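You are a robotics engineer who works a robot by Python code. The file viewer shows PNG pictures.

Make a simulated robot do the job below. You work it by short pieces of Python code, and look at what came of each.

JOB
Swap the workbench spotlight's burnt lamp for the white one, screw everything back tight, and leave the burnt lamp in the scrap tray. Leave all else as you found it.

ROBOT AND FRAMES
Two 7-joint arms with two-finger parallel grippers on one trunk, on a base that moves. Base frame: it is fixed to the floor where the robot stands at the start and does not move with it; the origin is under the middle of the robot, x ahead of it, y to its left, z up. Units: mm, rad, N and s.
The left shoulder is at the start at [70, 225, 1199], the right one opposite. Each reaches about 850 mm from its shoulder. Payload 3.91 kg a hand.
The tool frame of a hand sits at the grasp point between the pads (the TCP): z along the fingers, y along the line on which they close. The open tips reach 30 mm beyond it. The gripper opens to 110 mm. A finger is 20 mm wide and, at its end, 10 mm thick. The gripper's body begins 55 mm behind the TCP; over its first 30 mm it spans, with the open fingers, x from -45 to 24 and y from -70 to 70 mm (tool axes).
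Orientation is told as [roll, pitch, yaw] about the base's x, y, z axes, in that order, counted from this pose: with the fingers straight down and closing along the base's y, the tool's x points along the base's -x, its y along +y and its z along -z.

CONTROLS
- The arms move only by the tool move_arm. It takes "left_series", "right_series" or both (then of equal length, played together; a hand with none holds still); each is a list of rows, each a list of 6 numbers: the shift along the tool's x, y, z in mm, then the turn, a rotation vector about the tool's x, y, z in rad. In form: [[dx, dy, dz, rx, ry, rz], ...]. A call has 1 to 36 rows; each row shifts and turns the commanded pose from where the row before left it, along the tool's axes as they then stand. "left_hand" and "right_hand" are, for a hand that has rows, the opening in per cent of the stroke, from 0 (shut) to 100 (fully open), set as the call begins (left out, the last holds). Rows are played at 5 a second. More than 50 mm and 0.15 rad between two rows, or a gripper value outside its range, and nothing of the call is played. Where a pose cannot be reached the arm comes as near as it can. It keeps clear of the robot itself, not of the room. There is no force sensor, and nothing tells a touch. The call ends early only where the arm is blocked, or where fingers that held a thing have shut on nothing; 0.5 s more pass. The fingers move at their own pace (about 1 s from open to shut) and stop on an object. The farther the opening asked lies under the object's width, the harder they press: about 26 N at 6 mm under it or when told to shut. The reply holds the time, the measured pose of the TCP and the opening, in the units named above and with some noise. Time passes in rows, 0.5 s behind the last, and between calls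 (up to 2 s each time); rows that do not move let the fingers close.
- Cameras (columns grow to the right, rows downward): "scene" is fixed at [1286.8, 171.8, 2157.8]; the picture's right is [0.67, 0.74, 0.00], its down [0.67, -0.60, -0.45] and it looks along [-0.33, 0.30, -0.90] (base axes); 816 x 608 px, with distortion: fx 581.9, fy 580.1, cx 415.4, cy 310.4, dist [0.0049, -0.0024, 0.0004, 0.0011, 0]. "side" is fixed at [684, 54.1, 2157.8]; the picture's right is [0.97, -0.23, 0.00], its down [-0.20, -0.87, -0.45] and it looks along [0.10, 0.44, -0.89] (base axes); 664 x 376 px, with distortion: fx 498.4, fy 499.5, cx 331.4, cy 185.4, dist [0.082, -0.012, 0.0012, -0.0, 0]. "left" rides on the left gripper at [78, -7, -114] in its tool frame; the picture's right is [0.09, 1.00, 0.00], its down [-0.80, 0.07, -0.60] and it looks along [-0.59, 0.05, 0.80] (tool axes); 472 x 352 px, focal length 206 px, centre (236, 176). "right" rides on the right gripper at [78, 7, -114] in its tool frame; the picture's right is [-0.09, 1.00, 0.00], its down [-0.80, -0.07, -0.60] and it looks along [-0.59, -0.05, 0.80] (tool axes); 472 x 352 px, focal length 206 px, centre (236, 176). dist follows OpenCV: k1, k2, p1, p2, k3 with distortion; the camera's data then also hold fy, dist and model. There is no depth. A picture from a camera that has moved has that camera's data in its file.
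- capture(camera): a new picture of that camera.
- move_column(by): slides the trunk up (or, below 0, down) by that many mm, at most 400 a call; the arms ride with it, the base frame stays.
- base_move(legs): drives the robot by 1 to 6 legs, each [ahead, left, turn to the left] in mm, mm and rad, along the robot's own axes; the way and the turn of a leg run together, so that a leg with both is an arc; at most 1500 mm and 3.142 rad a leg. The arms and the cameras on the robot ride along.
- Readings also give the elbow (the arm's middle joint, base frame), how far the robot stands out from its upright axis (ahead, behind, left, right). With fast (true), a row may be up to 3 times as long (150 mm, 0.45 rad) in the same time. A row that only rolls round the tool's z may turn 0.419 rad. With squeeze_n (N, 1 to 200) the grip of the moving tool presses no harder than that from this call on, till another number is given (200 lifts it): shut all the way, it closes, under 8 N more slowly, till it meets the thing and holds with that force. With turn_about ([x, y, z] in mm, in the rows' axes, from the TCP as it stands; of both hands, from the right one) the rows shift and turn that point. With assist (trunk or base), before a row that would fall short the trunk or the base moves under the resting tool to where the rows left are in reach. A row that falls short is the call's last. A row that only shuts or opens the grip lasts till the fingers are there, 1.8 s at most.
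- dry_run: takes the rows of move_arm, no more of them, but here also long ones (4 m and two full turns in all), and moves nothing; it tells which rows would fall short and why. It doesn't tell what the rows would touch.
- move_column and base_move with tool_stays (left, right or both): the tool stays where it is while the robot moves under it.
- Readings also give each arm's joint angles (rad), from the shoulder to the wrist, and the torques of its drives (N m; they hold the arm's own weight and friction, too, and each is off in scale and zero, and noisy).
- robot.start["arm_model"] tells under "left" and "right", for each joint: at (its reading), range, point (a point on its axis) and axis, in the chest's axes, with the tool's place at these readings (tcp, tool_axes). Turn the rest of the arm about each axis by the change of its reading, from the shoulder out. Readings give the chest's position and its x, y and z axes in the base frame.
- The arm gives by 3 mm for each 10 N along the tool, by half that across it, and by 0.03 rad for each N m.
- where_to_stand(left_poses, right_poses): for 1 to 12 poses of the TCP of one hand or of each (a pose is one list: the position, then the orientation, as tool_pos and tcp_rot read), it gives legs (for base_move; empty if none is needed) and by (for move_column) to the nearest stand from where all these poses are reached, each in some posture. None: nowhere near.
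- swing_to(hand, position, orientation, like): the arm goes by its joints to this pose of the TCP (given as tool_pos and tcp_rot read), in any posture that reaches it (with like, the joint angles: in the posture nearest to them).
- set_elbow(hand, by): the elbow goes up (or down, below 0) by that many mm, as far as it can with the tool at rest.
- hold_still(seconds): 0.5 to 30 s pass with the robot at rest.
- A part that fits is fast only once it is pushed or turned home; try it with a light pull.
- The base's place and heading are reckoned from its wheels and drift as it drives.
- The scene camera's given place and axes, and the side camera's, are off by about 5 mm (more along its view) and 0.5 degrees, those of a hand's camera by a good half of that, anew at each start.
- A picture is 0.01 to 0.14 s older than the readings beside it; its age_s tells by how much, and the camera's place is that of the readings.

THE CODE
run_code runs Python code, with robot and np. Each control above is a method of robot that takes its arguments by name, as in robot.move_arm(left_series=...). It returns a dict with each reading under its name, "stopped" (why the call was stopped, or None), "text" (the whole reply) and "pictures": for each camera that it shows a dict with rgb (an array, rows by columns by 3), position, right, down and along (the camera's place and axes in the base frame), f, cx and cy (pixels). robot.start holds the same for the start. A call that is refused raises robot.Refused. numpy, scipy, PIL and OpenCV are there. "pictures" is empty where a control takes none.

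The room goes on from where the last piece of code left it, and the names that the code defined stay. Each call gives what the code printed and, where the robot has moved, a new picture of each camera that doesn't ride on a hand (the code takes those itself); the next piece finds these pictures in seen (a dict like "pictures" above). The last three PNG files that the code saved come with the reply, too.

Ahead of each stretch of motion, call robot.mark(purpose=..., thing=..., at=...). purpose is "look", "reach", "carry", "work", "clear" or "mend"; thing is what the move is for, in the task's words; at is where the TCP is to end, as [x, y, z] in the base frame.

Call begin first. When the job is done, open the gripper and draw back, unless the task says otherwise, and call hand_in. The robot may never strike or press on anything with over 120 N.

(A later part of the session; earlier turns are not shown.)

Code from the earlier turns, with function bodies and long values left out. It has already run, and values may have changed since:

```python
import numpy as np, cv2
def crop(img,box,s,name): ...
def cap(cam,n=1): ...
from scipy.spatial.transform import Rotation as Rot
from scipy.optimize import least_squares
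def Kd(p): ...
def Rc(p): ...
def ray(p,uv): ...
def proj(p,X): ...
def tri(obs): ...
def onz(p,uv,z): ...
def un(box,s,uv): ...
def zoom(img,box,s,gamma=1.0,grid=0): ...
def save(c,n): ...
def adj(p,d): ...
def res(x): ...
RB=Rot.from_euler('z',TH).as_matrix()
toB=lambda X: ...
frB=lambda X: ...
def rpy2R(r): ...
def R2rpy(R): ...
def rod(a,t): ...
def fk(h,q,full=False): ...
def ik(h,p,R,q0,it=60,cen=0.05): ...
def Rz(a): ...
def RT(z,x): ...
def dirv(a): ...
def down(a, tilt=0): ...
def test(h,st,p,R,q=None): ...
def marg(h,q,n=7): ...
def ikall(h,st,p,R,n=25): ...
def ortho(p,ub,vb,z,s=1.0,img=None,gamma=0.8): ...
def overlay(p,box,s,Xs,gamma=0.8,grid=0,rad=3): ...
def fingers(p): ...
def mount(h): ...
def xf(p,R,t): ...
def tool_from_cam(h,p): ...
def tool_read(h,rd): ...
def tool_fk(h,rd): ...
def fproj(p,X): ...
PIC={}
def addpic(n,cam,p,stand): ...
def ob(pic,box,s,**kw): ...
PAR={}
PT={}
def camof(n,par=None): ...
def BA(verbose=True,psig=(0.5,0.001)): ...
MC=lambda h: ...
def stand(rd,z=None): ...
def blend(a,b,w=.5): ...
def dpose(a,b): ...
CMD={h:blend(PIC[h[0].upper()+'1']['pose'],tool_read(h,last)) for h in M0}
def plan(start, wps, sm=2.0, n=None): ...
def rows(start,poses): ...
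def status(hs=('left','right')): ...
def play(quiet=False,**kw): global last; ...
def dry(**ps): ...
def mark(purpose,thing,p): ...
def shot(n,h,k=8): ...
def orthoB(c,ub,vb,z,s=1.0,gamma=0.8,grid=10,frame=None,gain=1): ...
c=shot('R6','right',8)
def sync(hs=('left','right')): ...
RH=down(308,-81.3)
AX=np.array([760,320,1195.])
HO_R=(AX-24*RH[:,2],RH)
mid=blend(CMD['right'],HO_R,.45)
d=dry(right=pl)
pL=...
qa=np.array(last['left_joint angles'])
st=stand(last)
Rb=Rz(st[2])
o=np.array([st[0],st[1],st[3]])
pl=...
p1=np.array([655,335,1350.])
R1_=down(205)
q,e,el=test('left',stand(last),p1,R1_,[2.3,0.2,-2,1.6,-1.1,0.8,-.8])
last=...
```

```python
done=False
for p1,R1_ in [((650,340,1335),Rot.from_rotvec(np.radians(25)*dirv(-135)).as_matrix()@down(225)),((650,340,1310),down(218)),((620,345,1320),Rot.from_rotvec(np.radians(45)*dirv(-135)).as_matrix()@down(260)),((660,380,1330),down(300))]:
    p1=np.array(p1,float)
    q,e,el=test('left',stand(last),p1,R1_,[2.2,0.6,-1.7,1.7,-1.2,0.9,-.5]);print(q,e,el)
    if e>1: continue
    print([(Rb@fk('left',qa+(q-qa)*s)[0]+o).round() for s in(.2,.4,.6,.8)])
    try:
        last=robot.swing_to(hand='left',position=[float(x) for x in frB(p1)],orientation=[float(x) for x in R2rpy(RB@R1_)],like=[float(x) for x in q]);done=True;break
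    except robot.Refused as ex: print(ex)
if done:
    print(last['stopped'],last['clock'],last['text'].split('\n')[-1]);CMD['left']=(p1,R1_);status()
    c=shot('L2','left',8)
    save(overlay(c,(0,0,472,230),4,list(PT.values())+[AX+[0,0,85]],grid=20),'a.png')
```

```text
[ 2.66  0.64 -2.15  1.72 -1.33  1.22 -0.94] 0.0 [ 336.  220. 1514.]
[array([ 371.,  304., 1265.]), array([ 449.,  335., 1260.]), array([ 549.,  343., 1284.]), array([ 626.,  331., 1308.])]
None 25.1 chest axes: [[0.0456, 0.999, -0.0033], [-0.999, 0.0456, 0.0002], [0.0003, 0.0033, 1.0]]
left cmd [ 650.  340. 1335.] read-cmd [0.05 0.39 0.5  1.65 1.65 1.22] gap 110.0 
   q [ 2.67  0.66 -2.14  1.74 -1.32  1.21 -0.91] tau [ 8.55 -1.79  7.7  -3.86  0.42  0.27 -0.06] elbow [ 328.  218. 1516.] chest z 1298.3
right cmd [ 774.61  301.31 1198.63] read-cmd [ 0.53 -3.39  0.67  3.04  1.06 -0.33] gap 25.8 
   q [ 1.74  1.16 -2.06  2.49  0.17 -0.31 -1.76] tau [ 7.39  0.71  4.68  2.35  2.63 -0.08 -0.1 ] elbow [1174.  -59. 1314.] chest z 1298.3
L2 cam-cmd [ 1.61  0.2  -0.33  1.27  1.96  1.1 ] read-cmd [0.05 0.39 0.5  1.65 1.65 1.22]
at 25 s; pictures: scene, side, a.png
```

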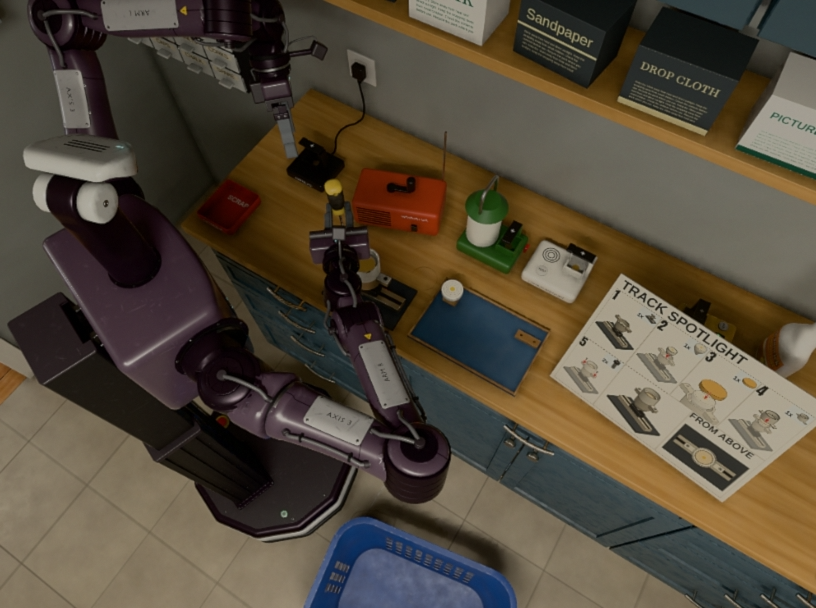

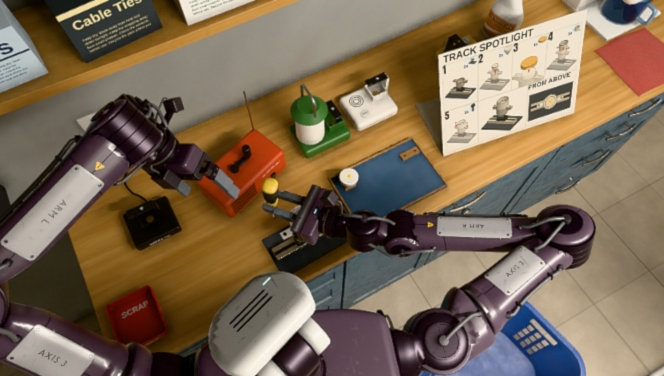

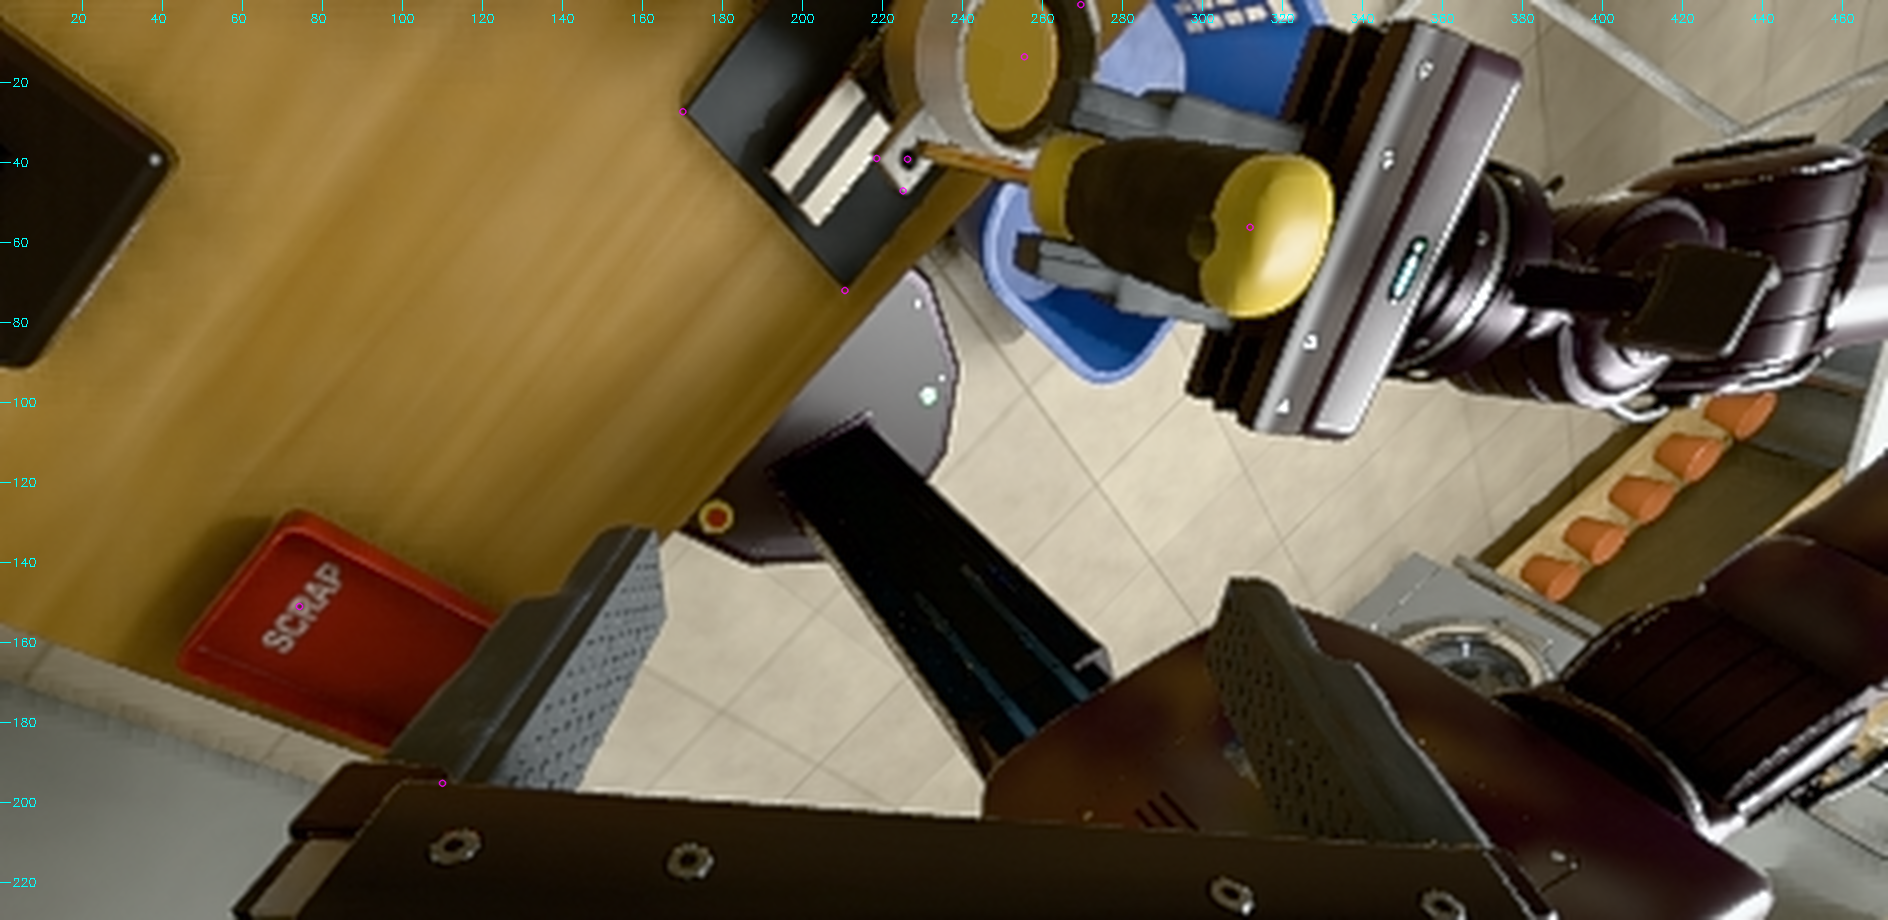

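```python
from scipy.ndimage import map_coordinates,gaussian_filter1d
def samp(img,uv): return np.stack([map_coordinates(img[...,k],[uv[...,1],uv[...,0]],order=1,mode='nearest') for k in range(3)],-1)
def find_edges(c,uv,nr,rg,gam=0.7):
    if 'g' not in c: c['g']=cv2.GaussianBlur((255*(np.clip(c['avg'],0,255)/255)**gam).astype(np.float32),(0,0),0.5)
    ts=np.arange(-rg-1.5,rg+1.501,0.1);S=samp(c['g'],uv[:,None]+ts[None,:,None]*nr[:,None])
    g=np.linalg.norm(gaussian_filter1d(S,5,axis=1,order=1),axis=2)*10;g[:,np.abs(ts)>rg+.01]=0
    i=(g*np.exp(-(ts/(1.5*rg))**2/2)).argmax(1);ar=np.arange(len(i))
    for k in range(8): i=np.where(g[ar,np.minimum(i+1,len(ts)-1)]>g[ar,i],i+1,np.where(g[ar,i-1]>g[ar,i],i-1,i))
    w=g[ar,i]*(np.abs(ts[i])<rg-.05);H,W=c['g'].shape[:2]
    w=w*(uv[:,0]>2)*(uv[:,1]>2)*(uv[:,0]<W-3)*(uv[:,1]<H-3)
    return uv+ts[i][:,None]*nr,w
def edgefit(model,x0,sig,rgs=(4,2.5,1.5,1.5),thr=8,px=0.4,verbose=True):
    # model(x)-> list of (cam, Nx3 polyline)
    x0=np.array(x0,float);sig=np.array(sig,float);x=x0.copy()
    for rg in rgs:
        E=[]
        for c,X in model(x):
            uv=fproj(c,X);t=np.gradient(uv,axis=0);t/=np.linalg.norm(t,axis=1)[:,None]+1e-12;nr=t[:,::-1]*[1,-1]
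            e,w=find_edges(c,uv,nr,rg);E.append((e,nr,np.sqrt(np.clip((w-thr)/30,0,1))))
        def res(y): return np.concatenate([((fproj(c,X)-e)*nr).sum(1)*w/px for (c,X),(e,nr,w) in zip(model(x0+y*sig),E)]+[y])
        so=least_squares(res,(x-x0)/sig,loss='cauchy',f_scale=1.5 if rg<2 else 4,diff_step=None,max_nfev=30);x=x0+so.x*sig
    sd=np.sqrt(np.diag(np.linalg.pinv(so.jac.T@so.jac)))*sig
    if verbose: print('fit',x,'sd',sd,'mad px',round(float(np.median(np.abs(so.fun[so.fun!=0]))*px),2))
    return x
PROF=np.array([(0,4),(2,9),(4,13),(6,15.5),(8.5,17),(11,17.3),(14,17.2),(22,16.9),(42,16.4),(52,16.1),(62,14.8),(72,12.9),(77,12.3),(80,12.9),(87,13.3),(92,12.3),(95,9),(96,3.05),(172,3.05),(184.5,1)])
def sil(c,o,a,ss,rr,dr=None):
    # silhouette of a surface of revolution: origin o, axis a
    C=o+ss[:,None]*a;v=c['position']-C;h=v@a;vp=v-h[:,None]*a;d=np.linalg.norm(vp,axis=1);e1=vp/d[:,None];e2=np.cross(a,e1)
    dr=np.gradient(rr,ss) if dr is None else dr
    co=np.clip((rr+dr*h)/d,-1,1);si=np.sqrt(1-co**2)
    return [(c,C+rr[:,None]*(co[:,None]*e1+k*si[:,None]*e2)) for k in(1,-1)]
def sdsil(c,o,a,s0,s1,n=20,dr=0):
    ss=np.linspace(s0,s1,n);return sil(c,o,a,ss,np.interp(ss,*PROF.T)+dr)
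def circ(o,r,a0=0,a1=360,n=48,R=np.eye(3)):
    t=np.radians(np.linspace(a0,a1,n));return np.array(o)+r*np.stack([np.cos(t),np.sin(t),0*t],1)@R.T
def unit(v): v=np.array(v,float);return v/np.linalg.norm(v)
def fixed(n,cam,k=4):
    addpic(n,cam,cap(cam,k),0);return camof(n)
cL=camof('L2');cR=shot('R7','right',8);cS=fixed('S3','scene');cD=fixed('D3','side')
def model(x):
    o=x[:3];a=unit([x[3]/100,x[4]/100,-1])
    return sdsil(cL,o,a,11,60)+sdsil(cL,o,a,125,170)+sdsil(cR,o,a,2,70,40)+sdsil(cR,o,a,108,130,10)
x=edgefit(model,[760,317,1280,0,0],[4,4,4,3,3],rgs=(6,4,2.5,1.5))
def show(model,x,views,name='a.png',gamma=0.7,extra=[]):
    ims=[overlay(c,box,s,[X for cc,X in model(x) if cc['avg'] is c['avg']]+extra,gamma,10) for c,box,s in views];H=max(i.shape[0] for i in ims)
    save(np.hstack([np.pad(i,((0,H-i.shape[0]),(0,4),(0,0))) for i in ims]),name)
a=unit([x[3]/100,x[4]/100,-1])
show(model,x,[(cL,(210,10,345,100),7),(cR,(150,0,300,210),4),(cS,(315,170,355,250),6),(cD,(250,165,290,245),6)],extra=[x[:3],x[:3]+184.5*a])
```

```text
R7 cam-cmd [ 0.74 -1.53  1.63  1.02  2.09 -0.28] read-cmd [ 0.53 -3.39  0.67  3.04  1.06 -0.33]
fit [ 760.82  316.16 1282.27    4.38   -3.48] sd [0.38 0.45 0.16 0.92 1.19] mad px 0.47
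at 25 s; pictures: none, as the robot has not moved
```

View /workdir/runs/start0/a.png

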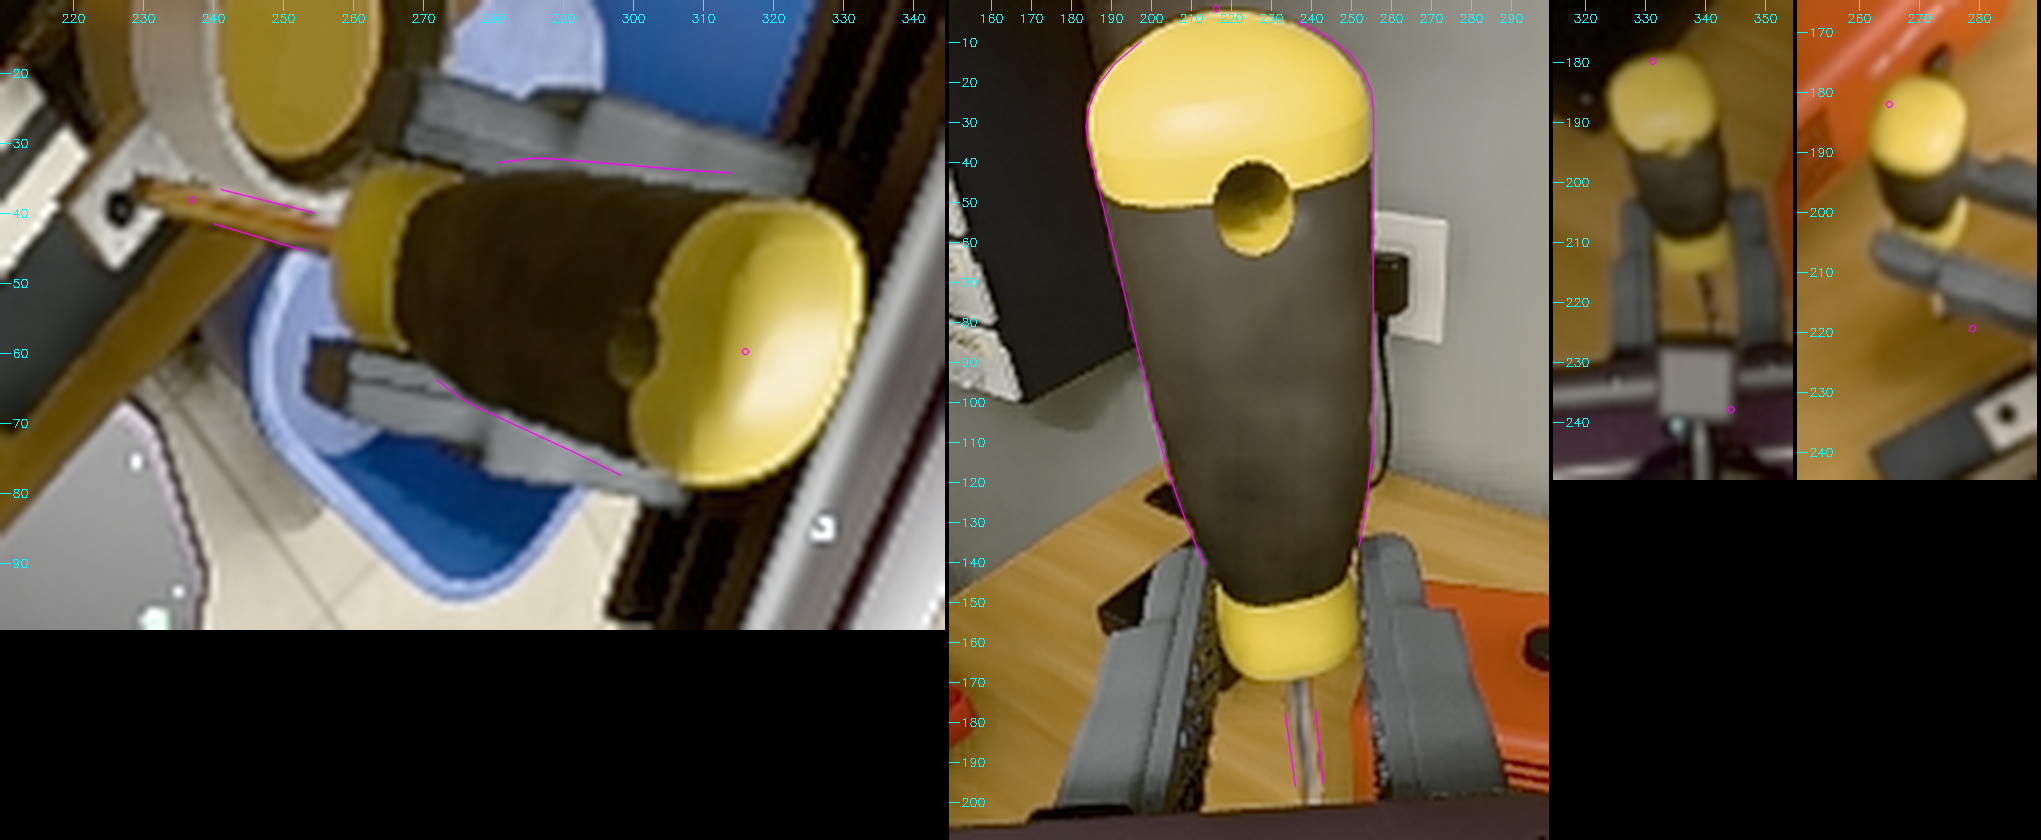

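```python
ob('L2',(0,0),4,plateBL=(684,108),plateFL=(845,287),screwL=(908,159),R=(302,606),earLB=(877,157),earLF=(905,191))
BA(False);print({k:v for k,v in PAR.items() if k in('mleft','poseL2')})
cL=camof('L2');cR=camof('R7');cS=camof('S3');cD=camof('D3')
def sdsil(c,o,a,s0,s1,n=20,k=1):
    ss=np.linspace(s0,s1,n);return sil(c,o,a,ss,np.interp(ss,*PROF.T)*k)
def model(x):
    o=x[:3];a=unit([x[3]/100,x[4]/100,-1])
    return sdsil(cL,o,a,11,60,k=x[5])+sdsil(cL,o,a,125,170,k=x[6])+sdsil(cR,o,a,2,70,40,k=x[5])+sdsil(cR,o,a,108,130,10,k=x[6])
x=edgefit(model,[764,313,1280,-2,1,.95,.8],[4,4,4,3,3,.05,.1],rgs=(3,2,1.5,1.5))
a=unit([x[3]/100,x[4]/100,-1]);pr,Rr=PIC['R7']['pose']
ft=[pr+Rr@np.array([i*9.5,j*12.9,30]) for i in(1,-1) for j in (1,-1)]
print(Rr.T@(x[:3]+85*a-pr),Rr.T@a)
show(model,x,[(cL,(210,10,345,100),7),(cR,(150,0,300,210),4),(cS,(315,170,355,250),6),(cD,(250,165,290,245),6)],'b.png',extra=[x[:3],x[:3]+184.5*a]+ft)
```

```text
{'mleft': array([ 2.25,  1.15,  0.49,  0.01, -0.  , -0.  ]), 'poseL2': array([-0.04,  0.14,  0.05,  0.  ,  0.  , -0.  ])}
fit [ 765.39  310.71 1282.11   -1.93    3.9     0.96    0.71] sd [0.36 0.45 0.17 0.73 0.92 0.   0.03] mad px 0.35
[ 0.26  0.29 19.21] [-0.98  0.01  0.19]
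at 25 s; pictures: none, as the robot has not moved
```

View /workdir/runs/start0/b.png

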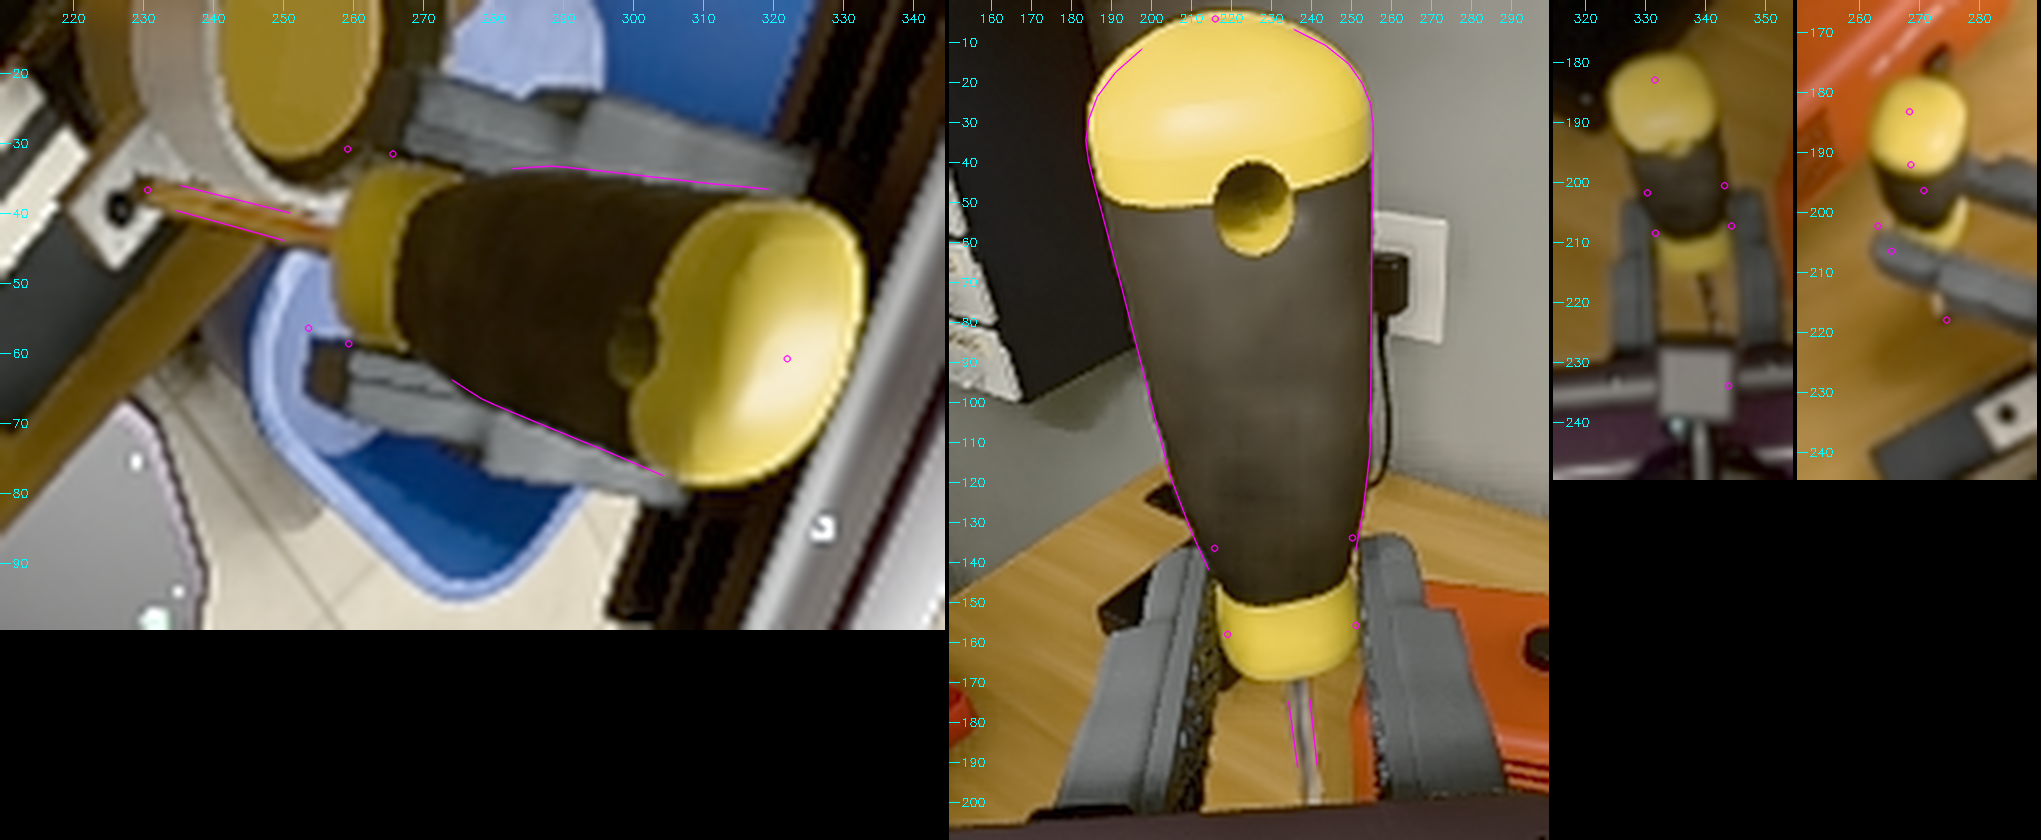

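```python
RL=down(218);pb=np.array([764.0,312.0,1282])
pl=plan(CMD['left'],[(pb+[-8,0,58],RL),(pb+[0,0,38],RL,20)]);d=dry(left=pl+plan(pl[-1],[(pb+[0,0,-32],RL)]))
play(left=pl,left_gap=58)
cL=shot('L3','left',8)
def model(x):
    o=x[:3];a=unit([x[3]/100,x[4]/100,-1])
    return sdsil(cL,o,a,11,60,k=x[5])+sdsil(cL,o,a,150,170,k=x[6])+sdsil(cR,o,a,2,70,40,k=x[5])+sdsil(cR,o,a,108,130,10,k=x[6])
x=edgefit(model,[764,312,1282,-1,2,.96,.8],[4,4,4,3,3,.05,.1],rgs=(4,2,1.5,1.5))
a=unit([x[3]/100,x[4]/100,-1])
show(model,x,[(cL,(160,50,320,210),6),(cR,(150,0,300,210),4)],extra=[x[:3],x[:3]+184.5*a]+ft)
```

```text
dry 11 every row is in reach
!! None ["left joints allow a turn about the tool's z of: [2.618, -3.84]"]
left cmd [ 764.  312. 1320.] read-cmd [ 1.64 -1.05 -0.4  -0.45  2.19  2.39] gap 58.3 
   q [ 2.71  0.13 -2.09  1.62 -1.23  1.11 -0.78] tau [ 7.96  3.59  4.29 -4.6   0.23 -0.2  -0.1 ] elbow [ 477.  181. 1566.] chest z 1299.0
L3 cam-cmd [ 1.31 -0.12 -1.47  0.81  2.97  2.27] read-cmd [ 1.64 -1.05 -0.4  -0.45  2.19  2.39]
fit [ 767.24  308.16 1282.73   -3.23    7.07    0.94    0.31] sd [0.13 0.15 0.11 0.24 0.28 0.   0.03] mad px 0.27
at 27 s; pictures: scene, side, a.png
```

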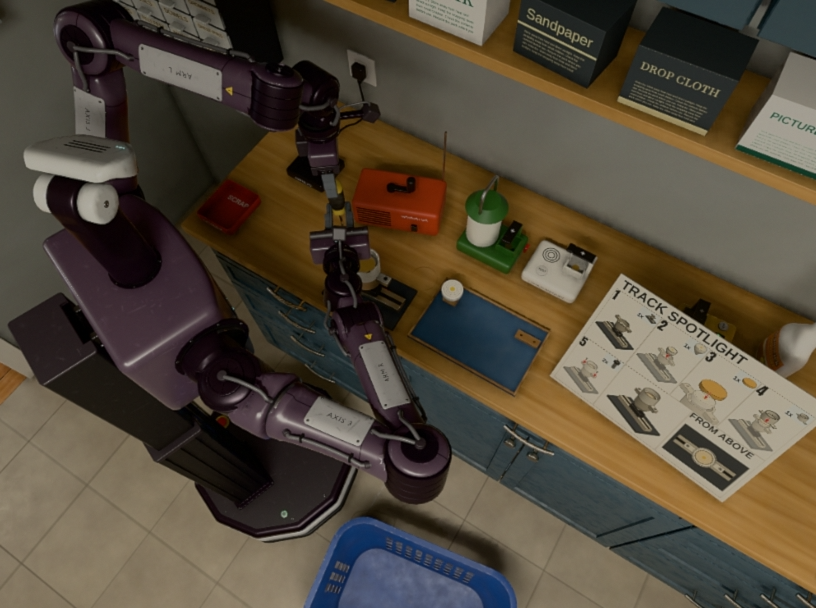

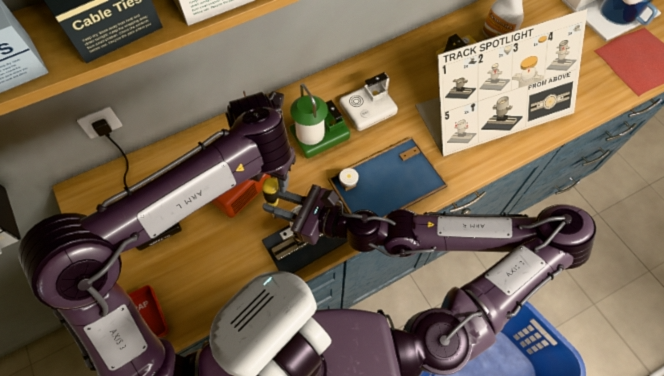

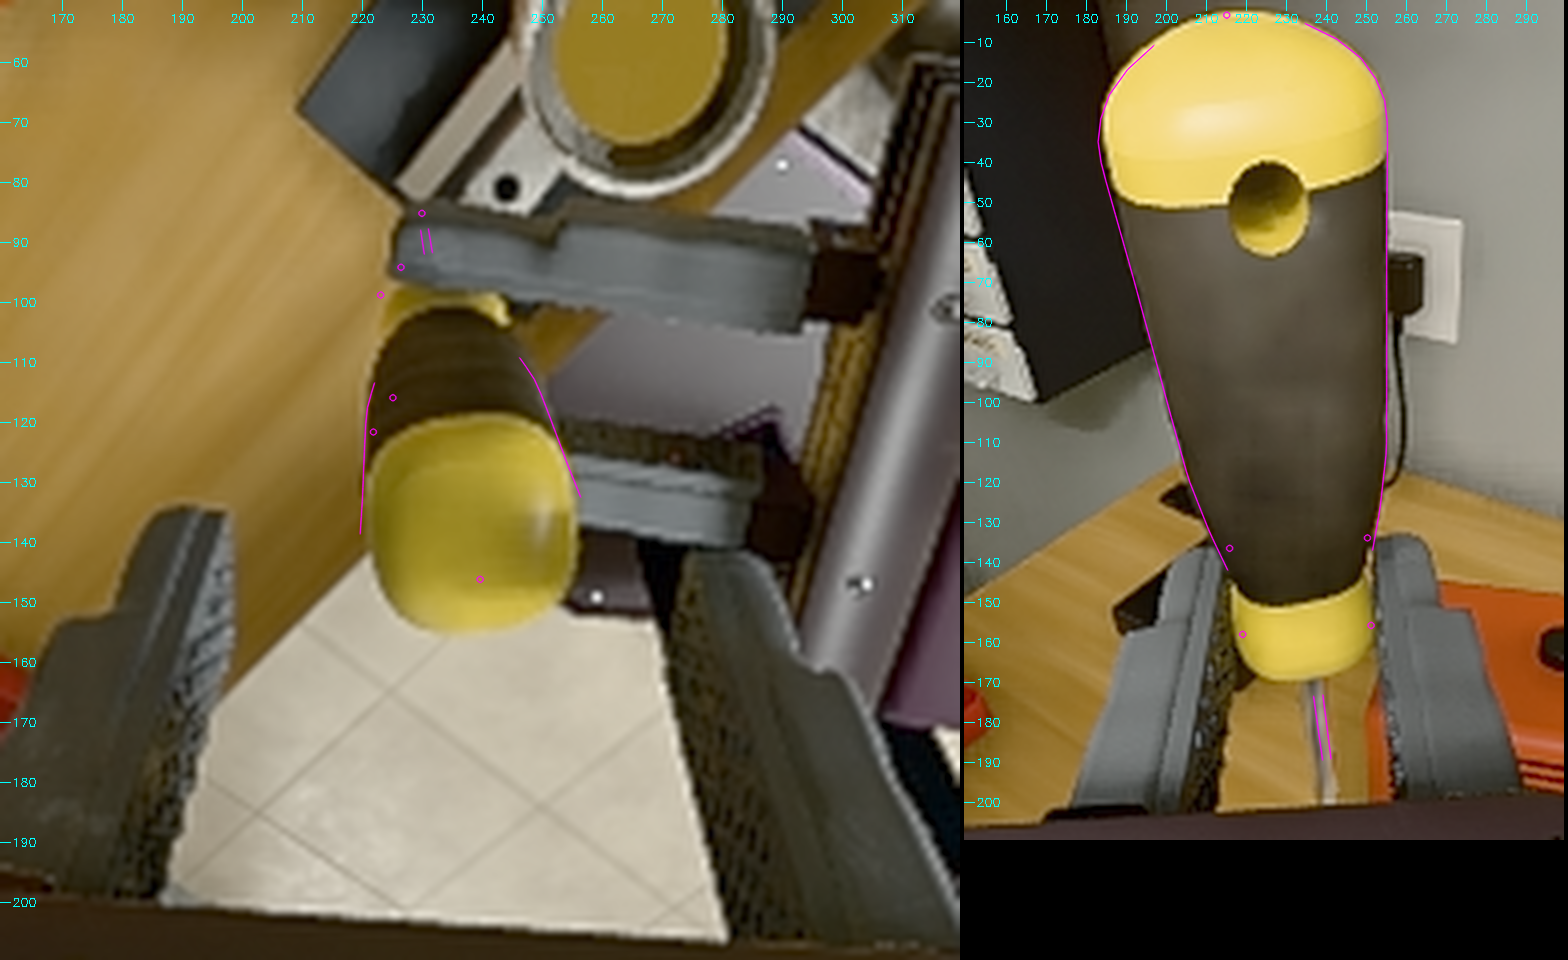

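```python
def onplane(c,uv,n,d):
    o,v=ray(c,uv);n=np.array(n,float);return o+v*(d-o@n)/(v@n)
ml=MC('left')
print(onplane(ml,(238.7,137),(0,0,1),48),onplane(ml,(233.7,106),(0,0,1),123),onplane(ml,(235.6,113),(0,0,1),93))
pl_,Rl_=PIC['L3']['pose']
print(Rl_.T@(np.array([765.4,310.7,1282.1])-pl_))
tgt=CMD['left'][0]+RL@np.array([-0.3,1.6,70])
play(left=plan(CMD['left'],[(tgt,RL,22)]),left_gap=42)
cL=shot('L4','left',8);cR=shot('R8','right',8)
save(np.hstack([overlay(dict(ml,avg=cL['avg']),(160,50,320,220),6,[np.array([[0,0,z] for z in(-30,160)])],0.7,10),zoom(cR['avg'],(150,0,300,204),5,0.7,10)]),'a.png')
```

```text
[ 1.8   2.87 48.  ] [  3.52  -2.62 123.  ] [ 6.32 -0.49 93.  ]
[-0.43  0.58 36.96]
!! None ["left joints allow a turn about the tool's z of: [2.793, -3.665]"]
left cmd [ 764.75  310.55 1250.  ] read-cmd [-0.56  0.41 -2.2  -0.1   5.    2.38] gap 42.2 
   q [ 2.56  0.2  -2.04  1.76 -1.15  0.9  -0.62] tau [ 8.99  2.28  6.19 -4.31  0.12 -0.08 -0.08] elbow [ 467.  222. 1542.] chest z 1299.0
L4 cam-cmd [-0.34  1.14 -2.56  0.06  4.34  2.48] read-cmd [-0.56  0.41 -2.2  -0.1   5.    2.38]
R8 cam-cmd [ 1.81 -2.73  0.96  2.06  1.32 -0.78] read-cmd [ 1.29 -3.61  0.67  2.77  1.41  0.64]
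at 29 s; pictures: scene, side, a.png
```

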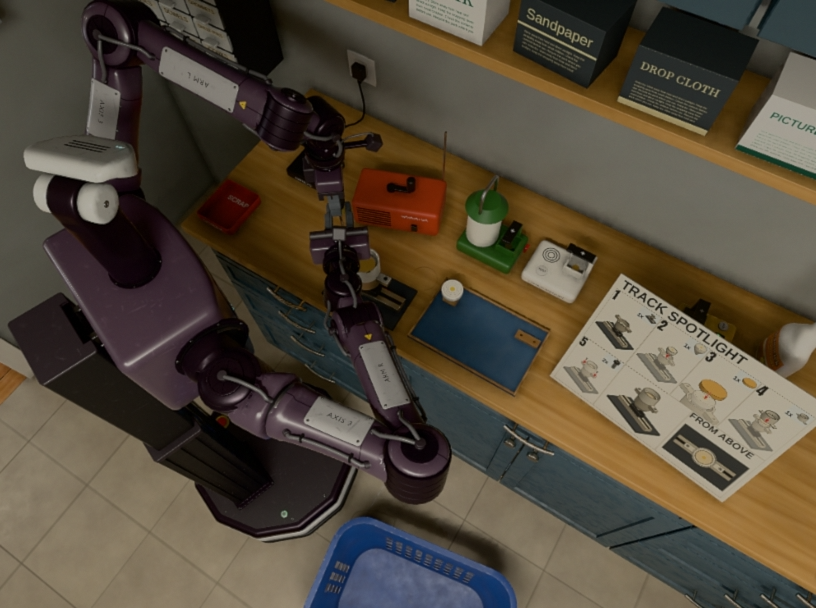

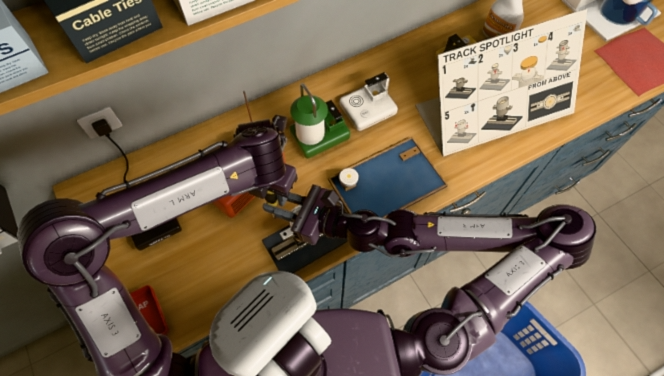

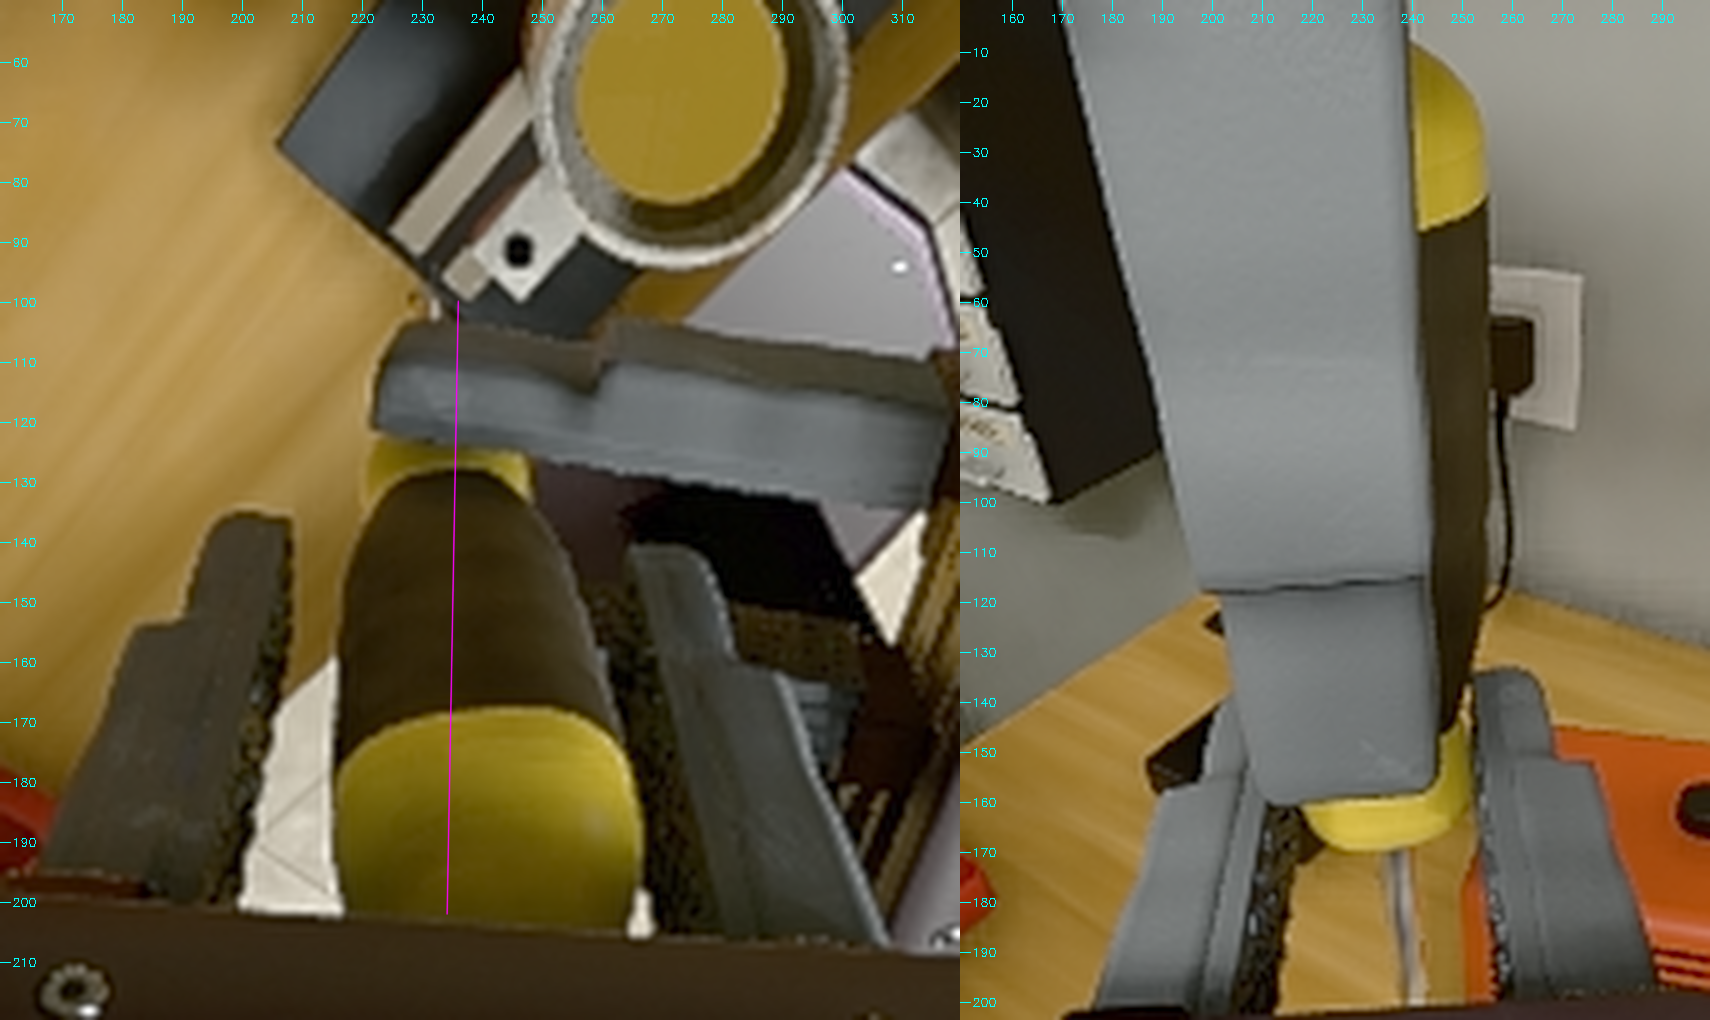

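```python
mr=dict(MC('right'),avg=PIC['R8']['p']['avg']);mr7=dict(MC('right'),avg=PIC['R7']['p']['avg'])
pr,Rr=PIC['R8']['pose'];pl_,Rl_=PIC['L4']['pose']
pLR=Rr.T@(pl_-pr);RLR=Rr.T@Rl_;print(pLR,RLR*100)
def hedge(c,row,col,rg=3):
    e,w=find_edges(c,np.array([[col,row]],float),np.array([[1.,0]]),rg);return e[0]
n=RLR[:,1]
for row,c0,c1,off in [(10,171.5,239.7,35),(30,176.5,240.3,35),(60,183.5,241,34),(85,189.5,241.5,34),(112,196.5,242.3,33),(125,202.5,243.5,29),(140,205.3,244.7,29)]:
    A_,B_=[onplane(mr,hedge(mr,row,cc,2),n,n@pLR+off) for cc in(c0,c1)];print('finger',row,(A_+B_)/2,np.linalg.norm(A_-B_))
for row,c0,c1,off in [(30,184.5,254.3,4),(50,187.5,255,3),(80,196,255,2),(110,204,254,1),(130,210,252.5,0),(175,234.5,239.5,-2),(195,236.7,241.5,-3)]:
    A_,B_=[onplane(mr7,hedge(mr7,row,cc,2),n,n@pLR+off) for cc in(c0,c1)];print('handle',row,(A_+B_)/2,np.linalg.norm(A_-B_))
```

```text
[50.27 -1.21 10.35] [[ -0.37 -15.14 -98.85]
 [100.     0.25  -0.41]
 [  0.31 -98.85  15.14]]
finger 10 [ 80.79  -1.87 -29.74] 20.428891017086272
finger 30 [ 75.71  -1.66 -28.96] 20.893019645786783
finger 60 [ 66.79  -1.96 -26.58] 20.702283485450103
finger 85 [ 57.95  -1.77 -25.23] 21.02967268030092
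finger 112 [ 46.21  -2.16 -22.42] 20.792978835100374
finger 125 [ 37.89  -1.74 -17.1 ] 20.283679419453566
finger 140 [ 29.22  -1.96 -15.77] 20.79888579654724
handle 30 [74.69 -0.18  2.56] 31.500006784765198
handle 50 [66.72 -0.25  4.8 ] 32.61653179514556
handle 80 [52.56  0.05  7.98] 33.234934569458716
handle 110 [34.99  0.12 11.68] 31.348620318530728
handle 130 [20.64 -0.35 14.89] 28.415801213764713
handle 175 [-22.78   0.37  23.56] 4.1543511106271325
handle 195 [-49.46   1.18  28.66] 4.833434223828016
at 29 s; pictures: none, as the robot has not moved
```

```python
def rel(h,d): 
    p,R=CMD[h];return (p+R@np.array(d[:3],float),R@Rot.from_rotvec(d[3:] if len(d)>3 else [0,0,0]).as_matrix())
play(left=plan(CMD['left'],[rel('left',[1.8,2.7,0,.052,.006,0])],sm=1))
def hocheck(n):
    cL=shot('L'+n,'left',4);cR=shot('R'+n,'right',4)
    mr=dict(MC('right'),avg=cR['avg']);pr,Rr=PIC['R'+n]['pose'];pl_,Rl_=PIC['L'+n]['pose']
    pLR=Rr.T@(pl_-pr);RLR=Rr.T@Rl_;print(pLR);nn=RLR[:,1]
    for zt,off in [(-25,35),(-15,35),(-5,34),(5,33),(15,29),(22,29)]:
        uv=[fproj(mr,pLR+RLR@np.array([s*10.3,off,zt]))[0] for s in(-1,1)]
        A_,B_=[onplane(mr,hedge(mr,u[1],u[0],4),nn,nn@pLR+off) for u in uv];print('finger',(A_+B_)/2,np.linalg.norm(A_-B_))
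    save(np.hstack([overlay(dict(ml,avg=cL['avg']),(160,50,320,220),6,[np.array([[0,0,z] for z in(-30,160)])],0.7,10),zoom(cR['avg'],(150,0,300,204),5,0.7,10)]),'a.png')
hocheck('10')
```

```text
!! None ["left joints allow a turn about the tool's z of: [2.793, -3.665]"]
left cmd [ 767.83  309.54 1250.  ] read-cmd [-1.3   1.57  0.2   0.17  1.4   0.55] gap 42.2 
   q [ 2.58  0.16 -2.04  1.76 -1.17  0.89 -0.62] tau [ 8.91  2.71  5.31 -4.49  0.   -0.03 -0.11] elbow [ 476.  219. 1547.] chest z 1299.0
L10 cam-cmd [-0.41  2.59 -0.13  3.57 -1.67  0.52] read-cmd [-1.3   1.57  0.2   0.17  1.4   0.55]
R10 cam-cmd [ 1.73 -2.7   0.95  2.04  1.23 -0.83] read-cmd [ 1.2  -3.59  0.67  2.95  1.17 -1.34]
[52.44  1.12  8.51]
finger [ 70.    -0.31 -30.83] 20.613641953408525
finger [ 60.21  -0.31 -28.82] 20.464892079112374
finger [ 50.62  -0.21 -25.83] 21.14016378505166
finger [ 41.     0.12 -22.84] 19.311675307651356
finger [ 31.98   0.53 -16.9 ] 22.191045854094313
finger [ 25.16   0.17 -15.5 ] 22.481557712259004
at 30 s; pictures: scene, side, a.png
```

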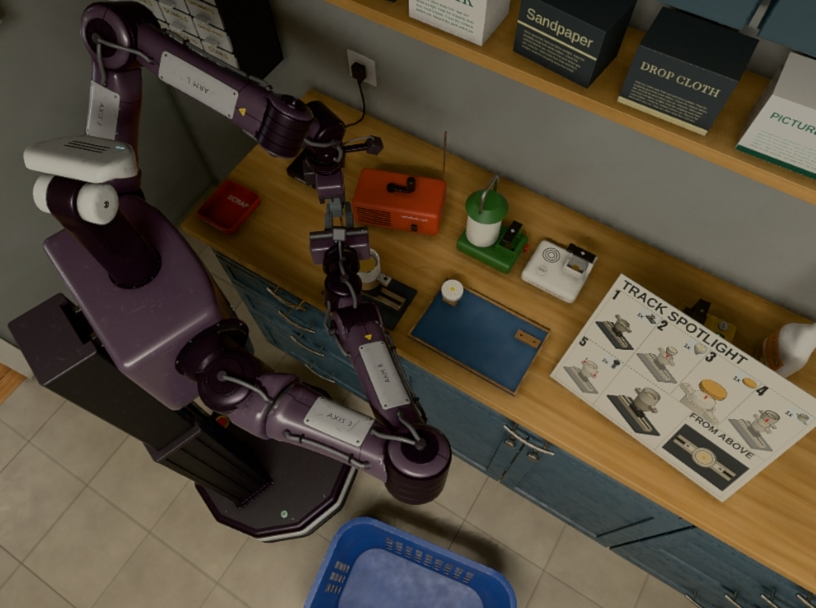

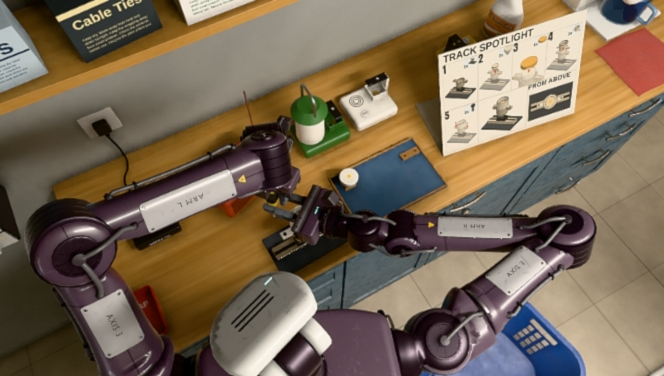

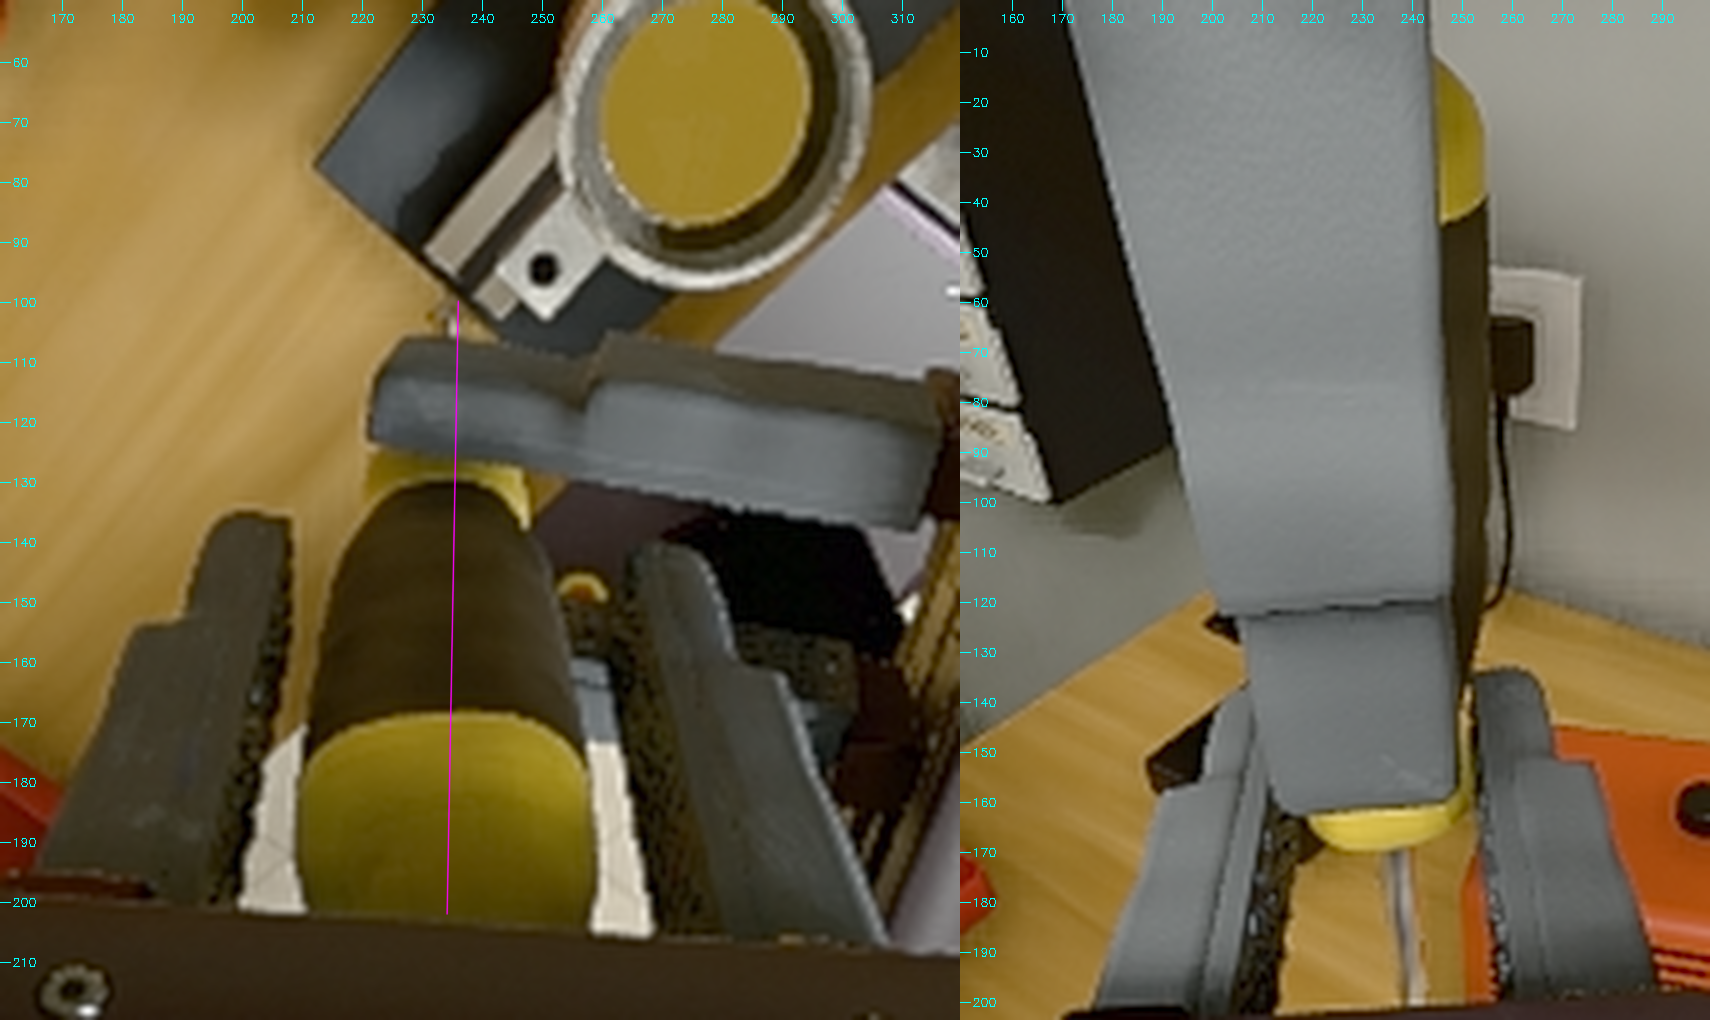

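```python
HO=dict(CMD)
play(left=[CMD['left']],left_gap=0)
cL=shot('L11','left',4);cR=shot('R11','right',4)
if last['left_finger_gap']>25:
    mark('clear','screwdriver',rel('right',[0,0,-45])[0])
    play(right=[CMD['right']],right_gap=45,quiet=True)
    cR12=shot('R12','right',8)
    w1=rel('right',[0,0,-40]);w2=(np.array([822,228,1120.]),down(298,-82))
    pl=plan(CMD['right'],[w1+(25,),w2]);d=dry(right=pl)
```

```text
!! None ["left joints allow a turn about the tool's z of: [2.793, -3.665]"]
left cmd [ 767.83  309.54 1250.  ] read-cmd [-1.4   1.6  -0.2   1.13  3.42  3.56] gap 29.0 
   q [ 2.58  0.16 -2.04  1.76 -1.17  0.89 -0.62] tau [ 8.79  2.97  5.97 -4.51  0.12 -0.17 -0.06] elbow [ 476.  215. 1547.] chest z 1299.0
L11 cam-cmd [-0.19  2.07  0.91  0.61  1.76  2.8 ] read-cmd [-1.4   1.6  -0.2   1.13  3.42  3.56]
R11 cam-cmd [ 1.96 -2.44  1.11  2.16  1.96 -1.03] read-cmd [ 1.45 -3.45  0.77  2.68  1.52 -1.37]
!! None ["right joints allow a turn about the tool's z of: [4.712, -1.222]"]
R12 cam-cmd [ 0.41 -1.84  1.67  1.13  2.55 -0.45] read-cmd [ 0.47 -3.58  0.97  0.09  1.59 -1.5 ]
dry 6 right hand would fall short: row 3, 4, 5, 6 (row 3: joint 4, 5 at its end (1 is at the shoulder); short by 13.0 mm and 0.017 rad; the last pose is in reach with the trunk moved by 50.0 mm; with assist the robot looks for a place from which the rows are in reach)
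at 32 s; pictures: scene, side
```

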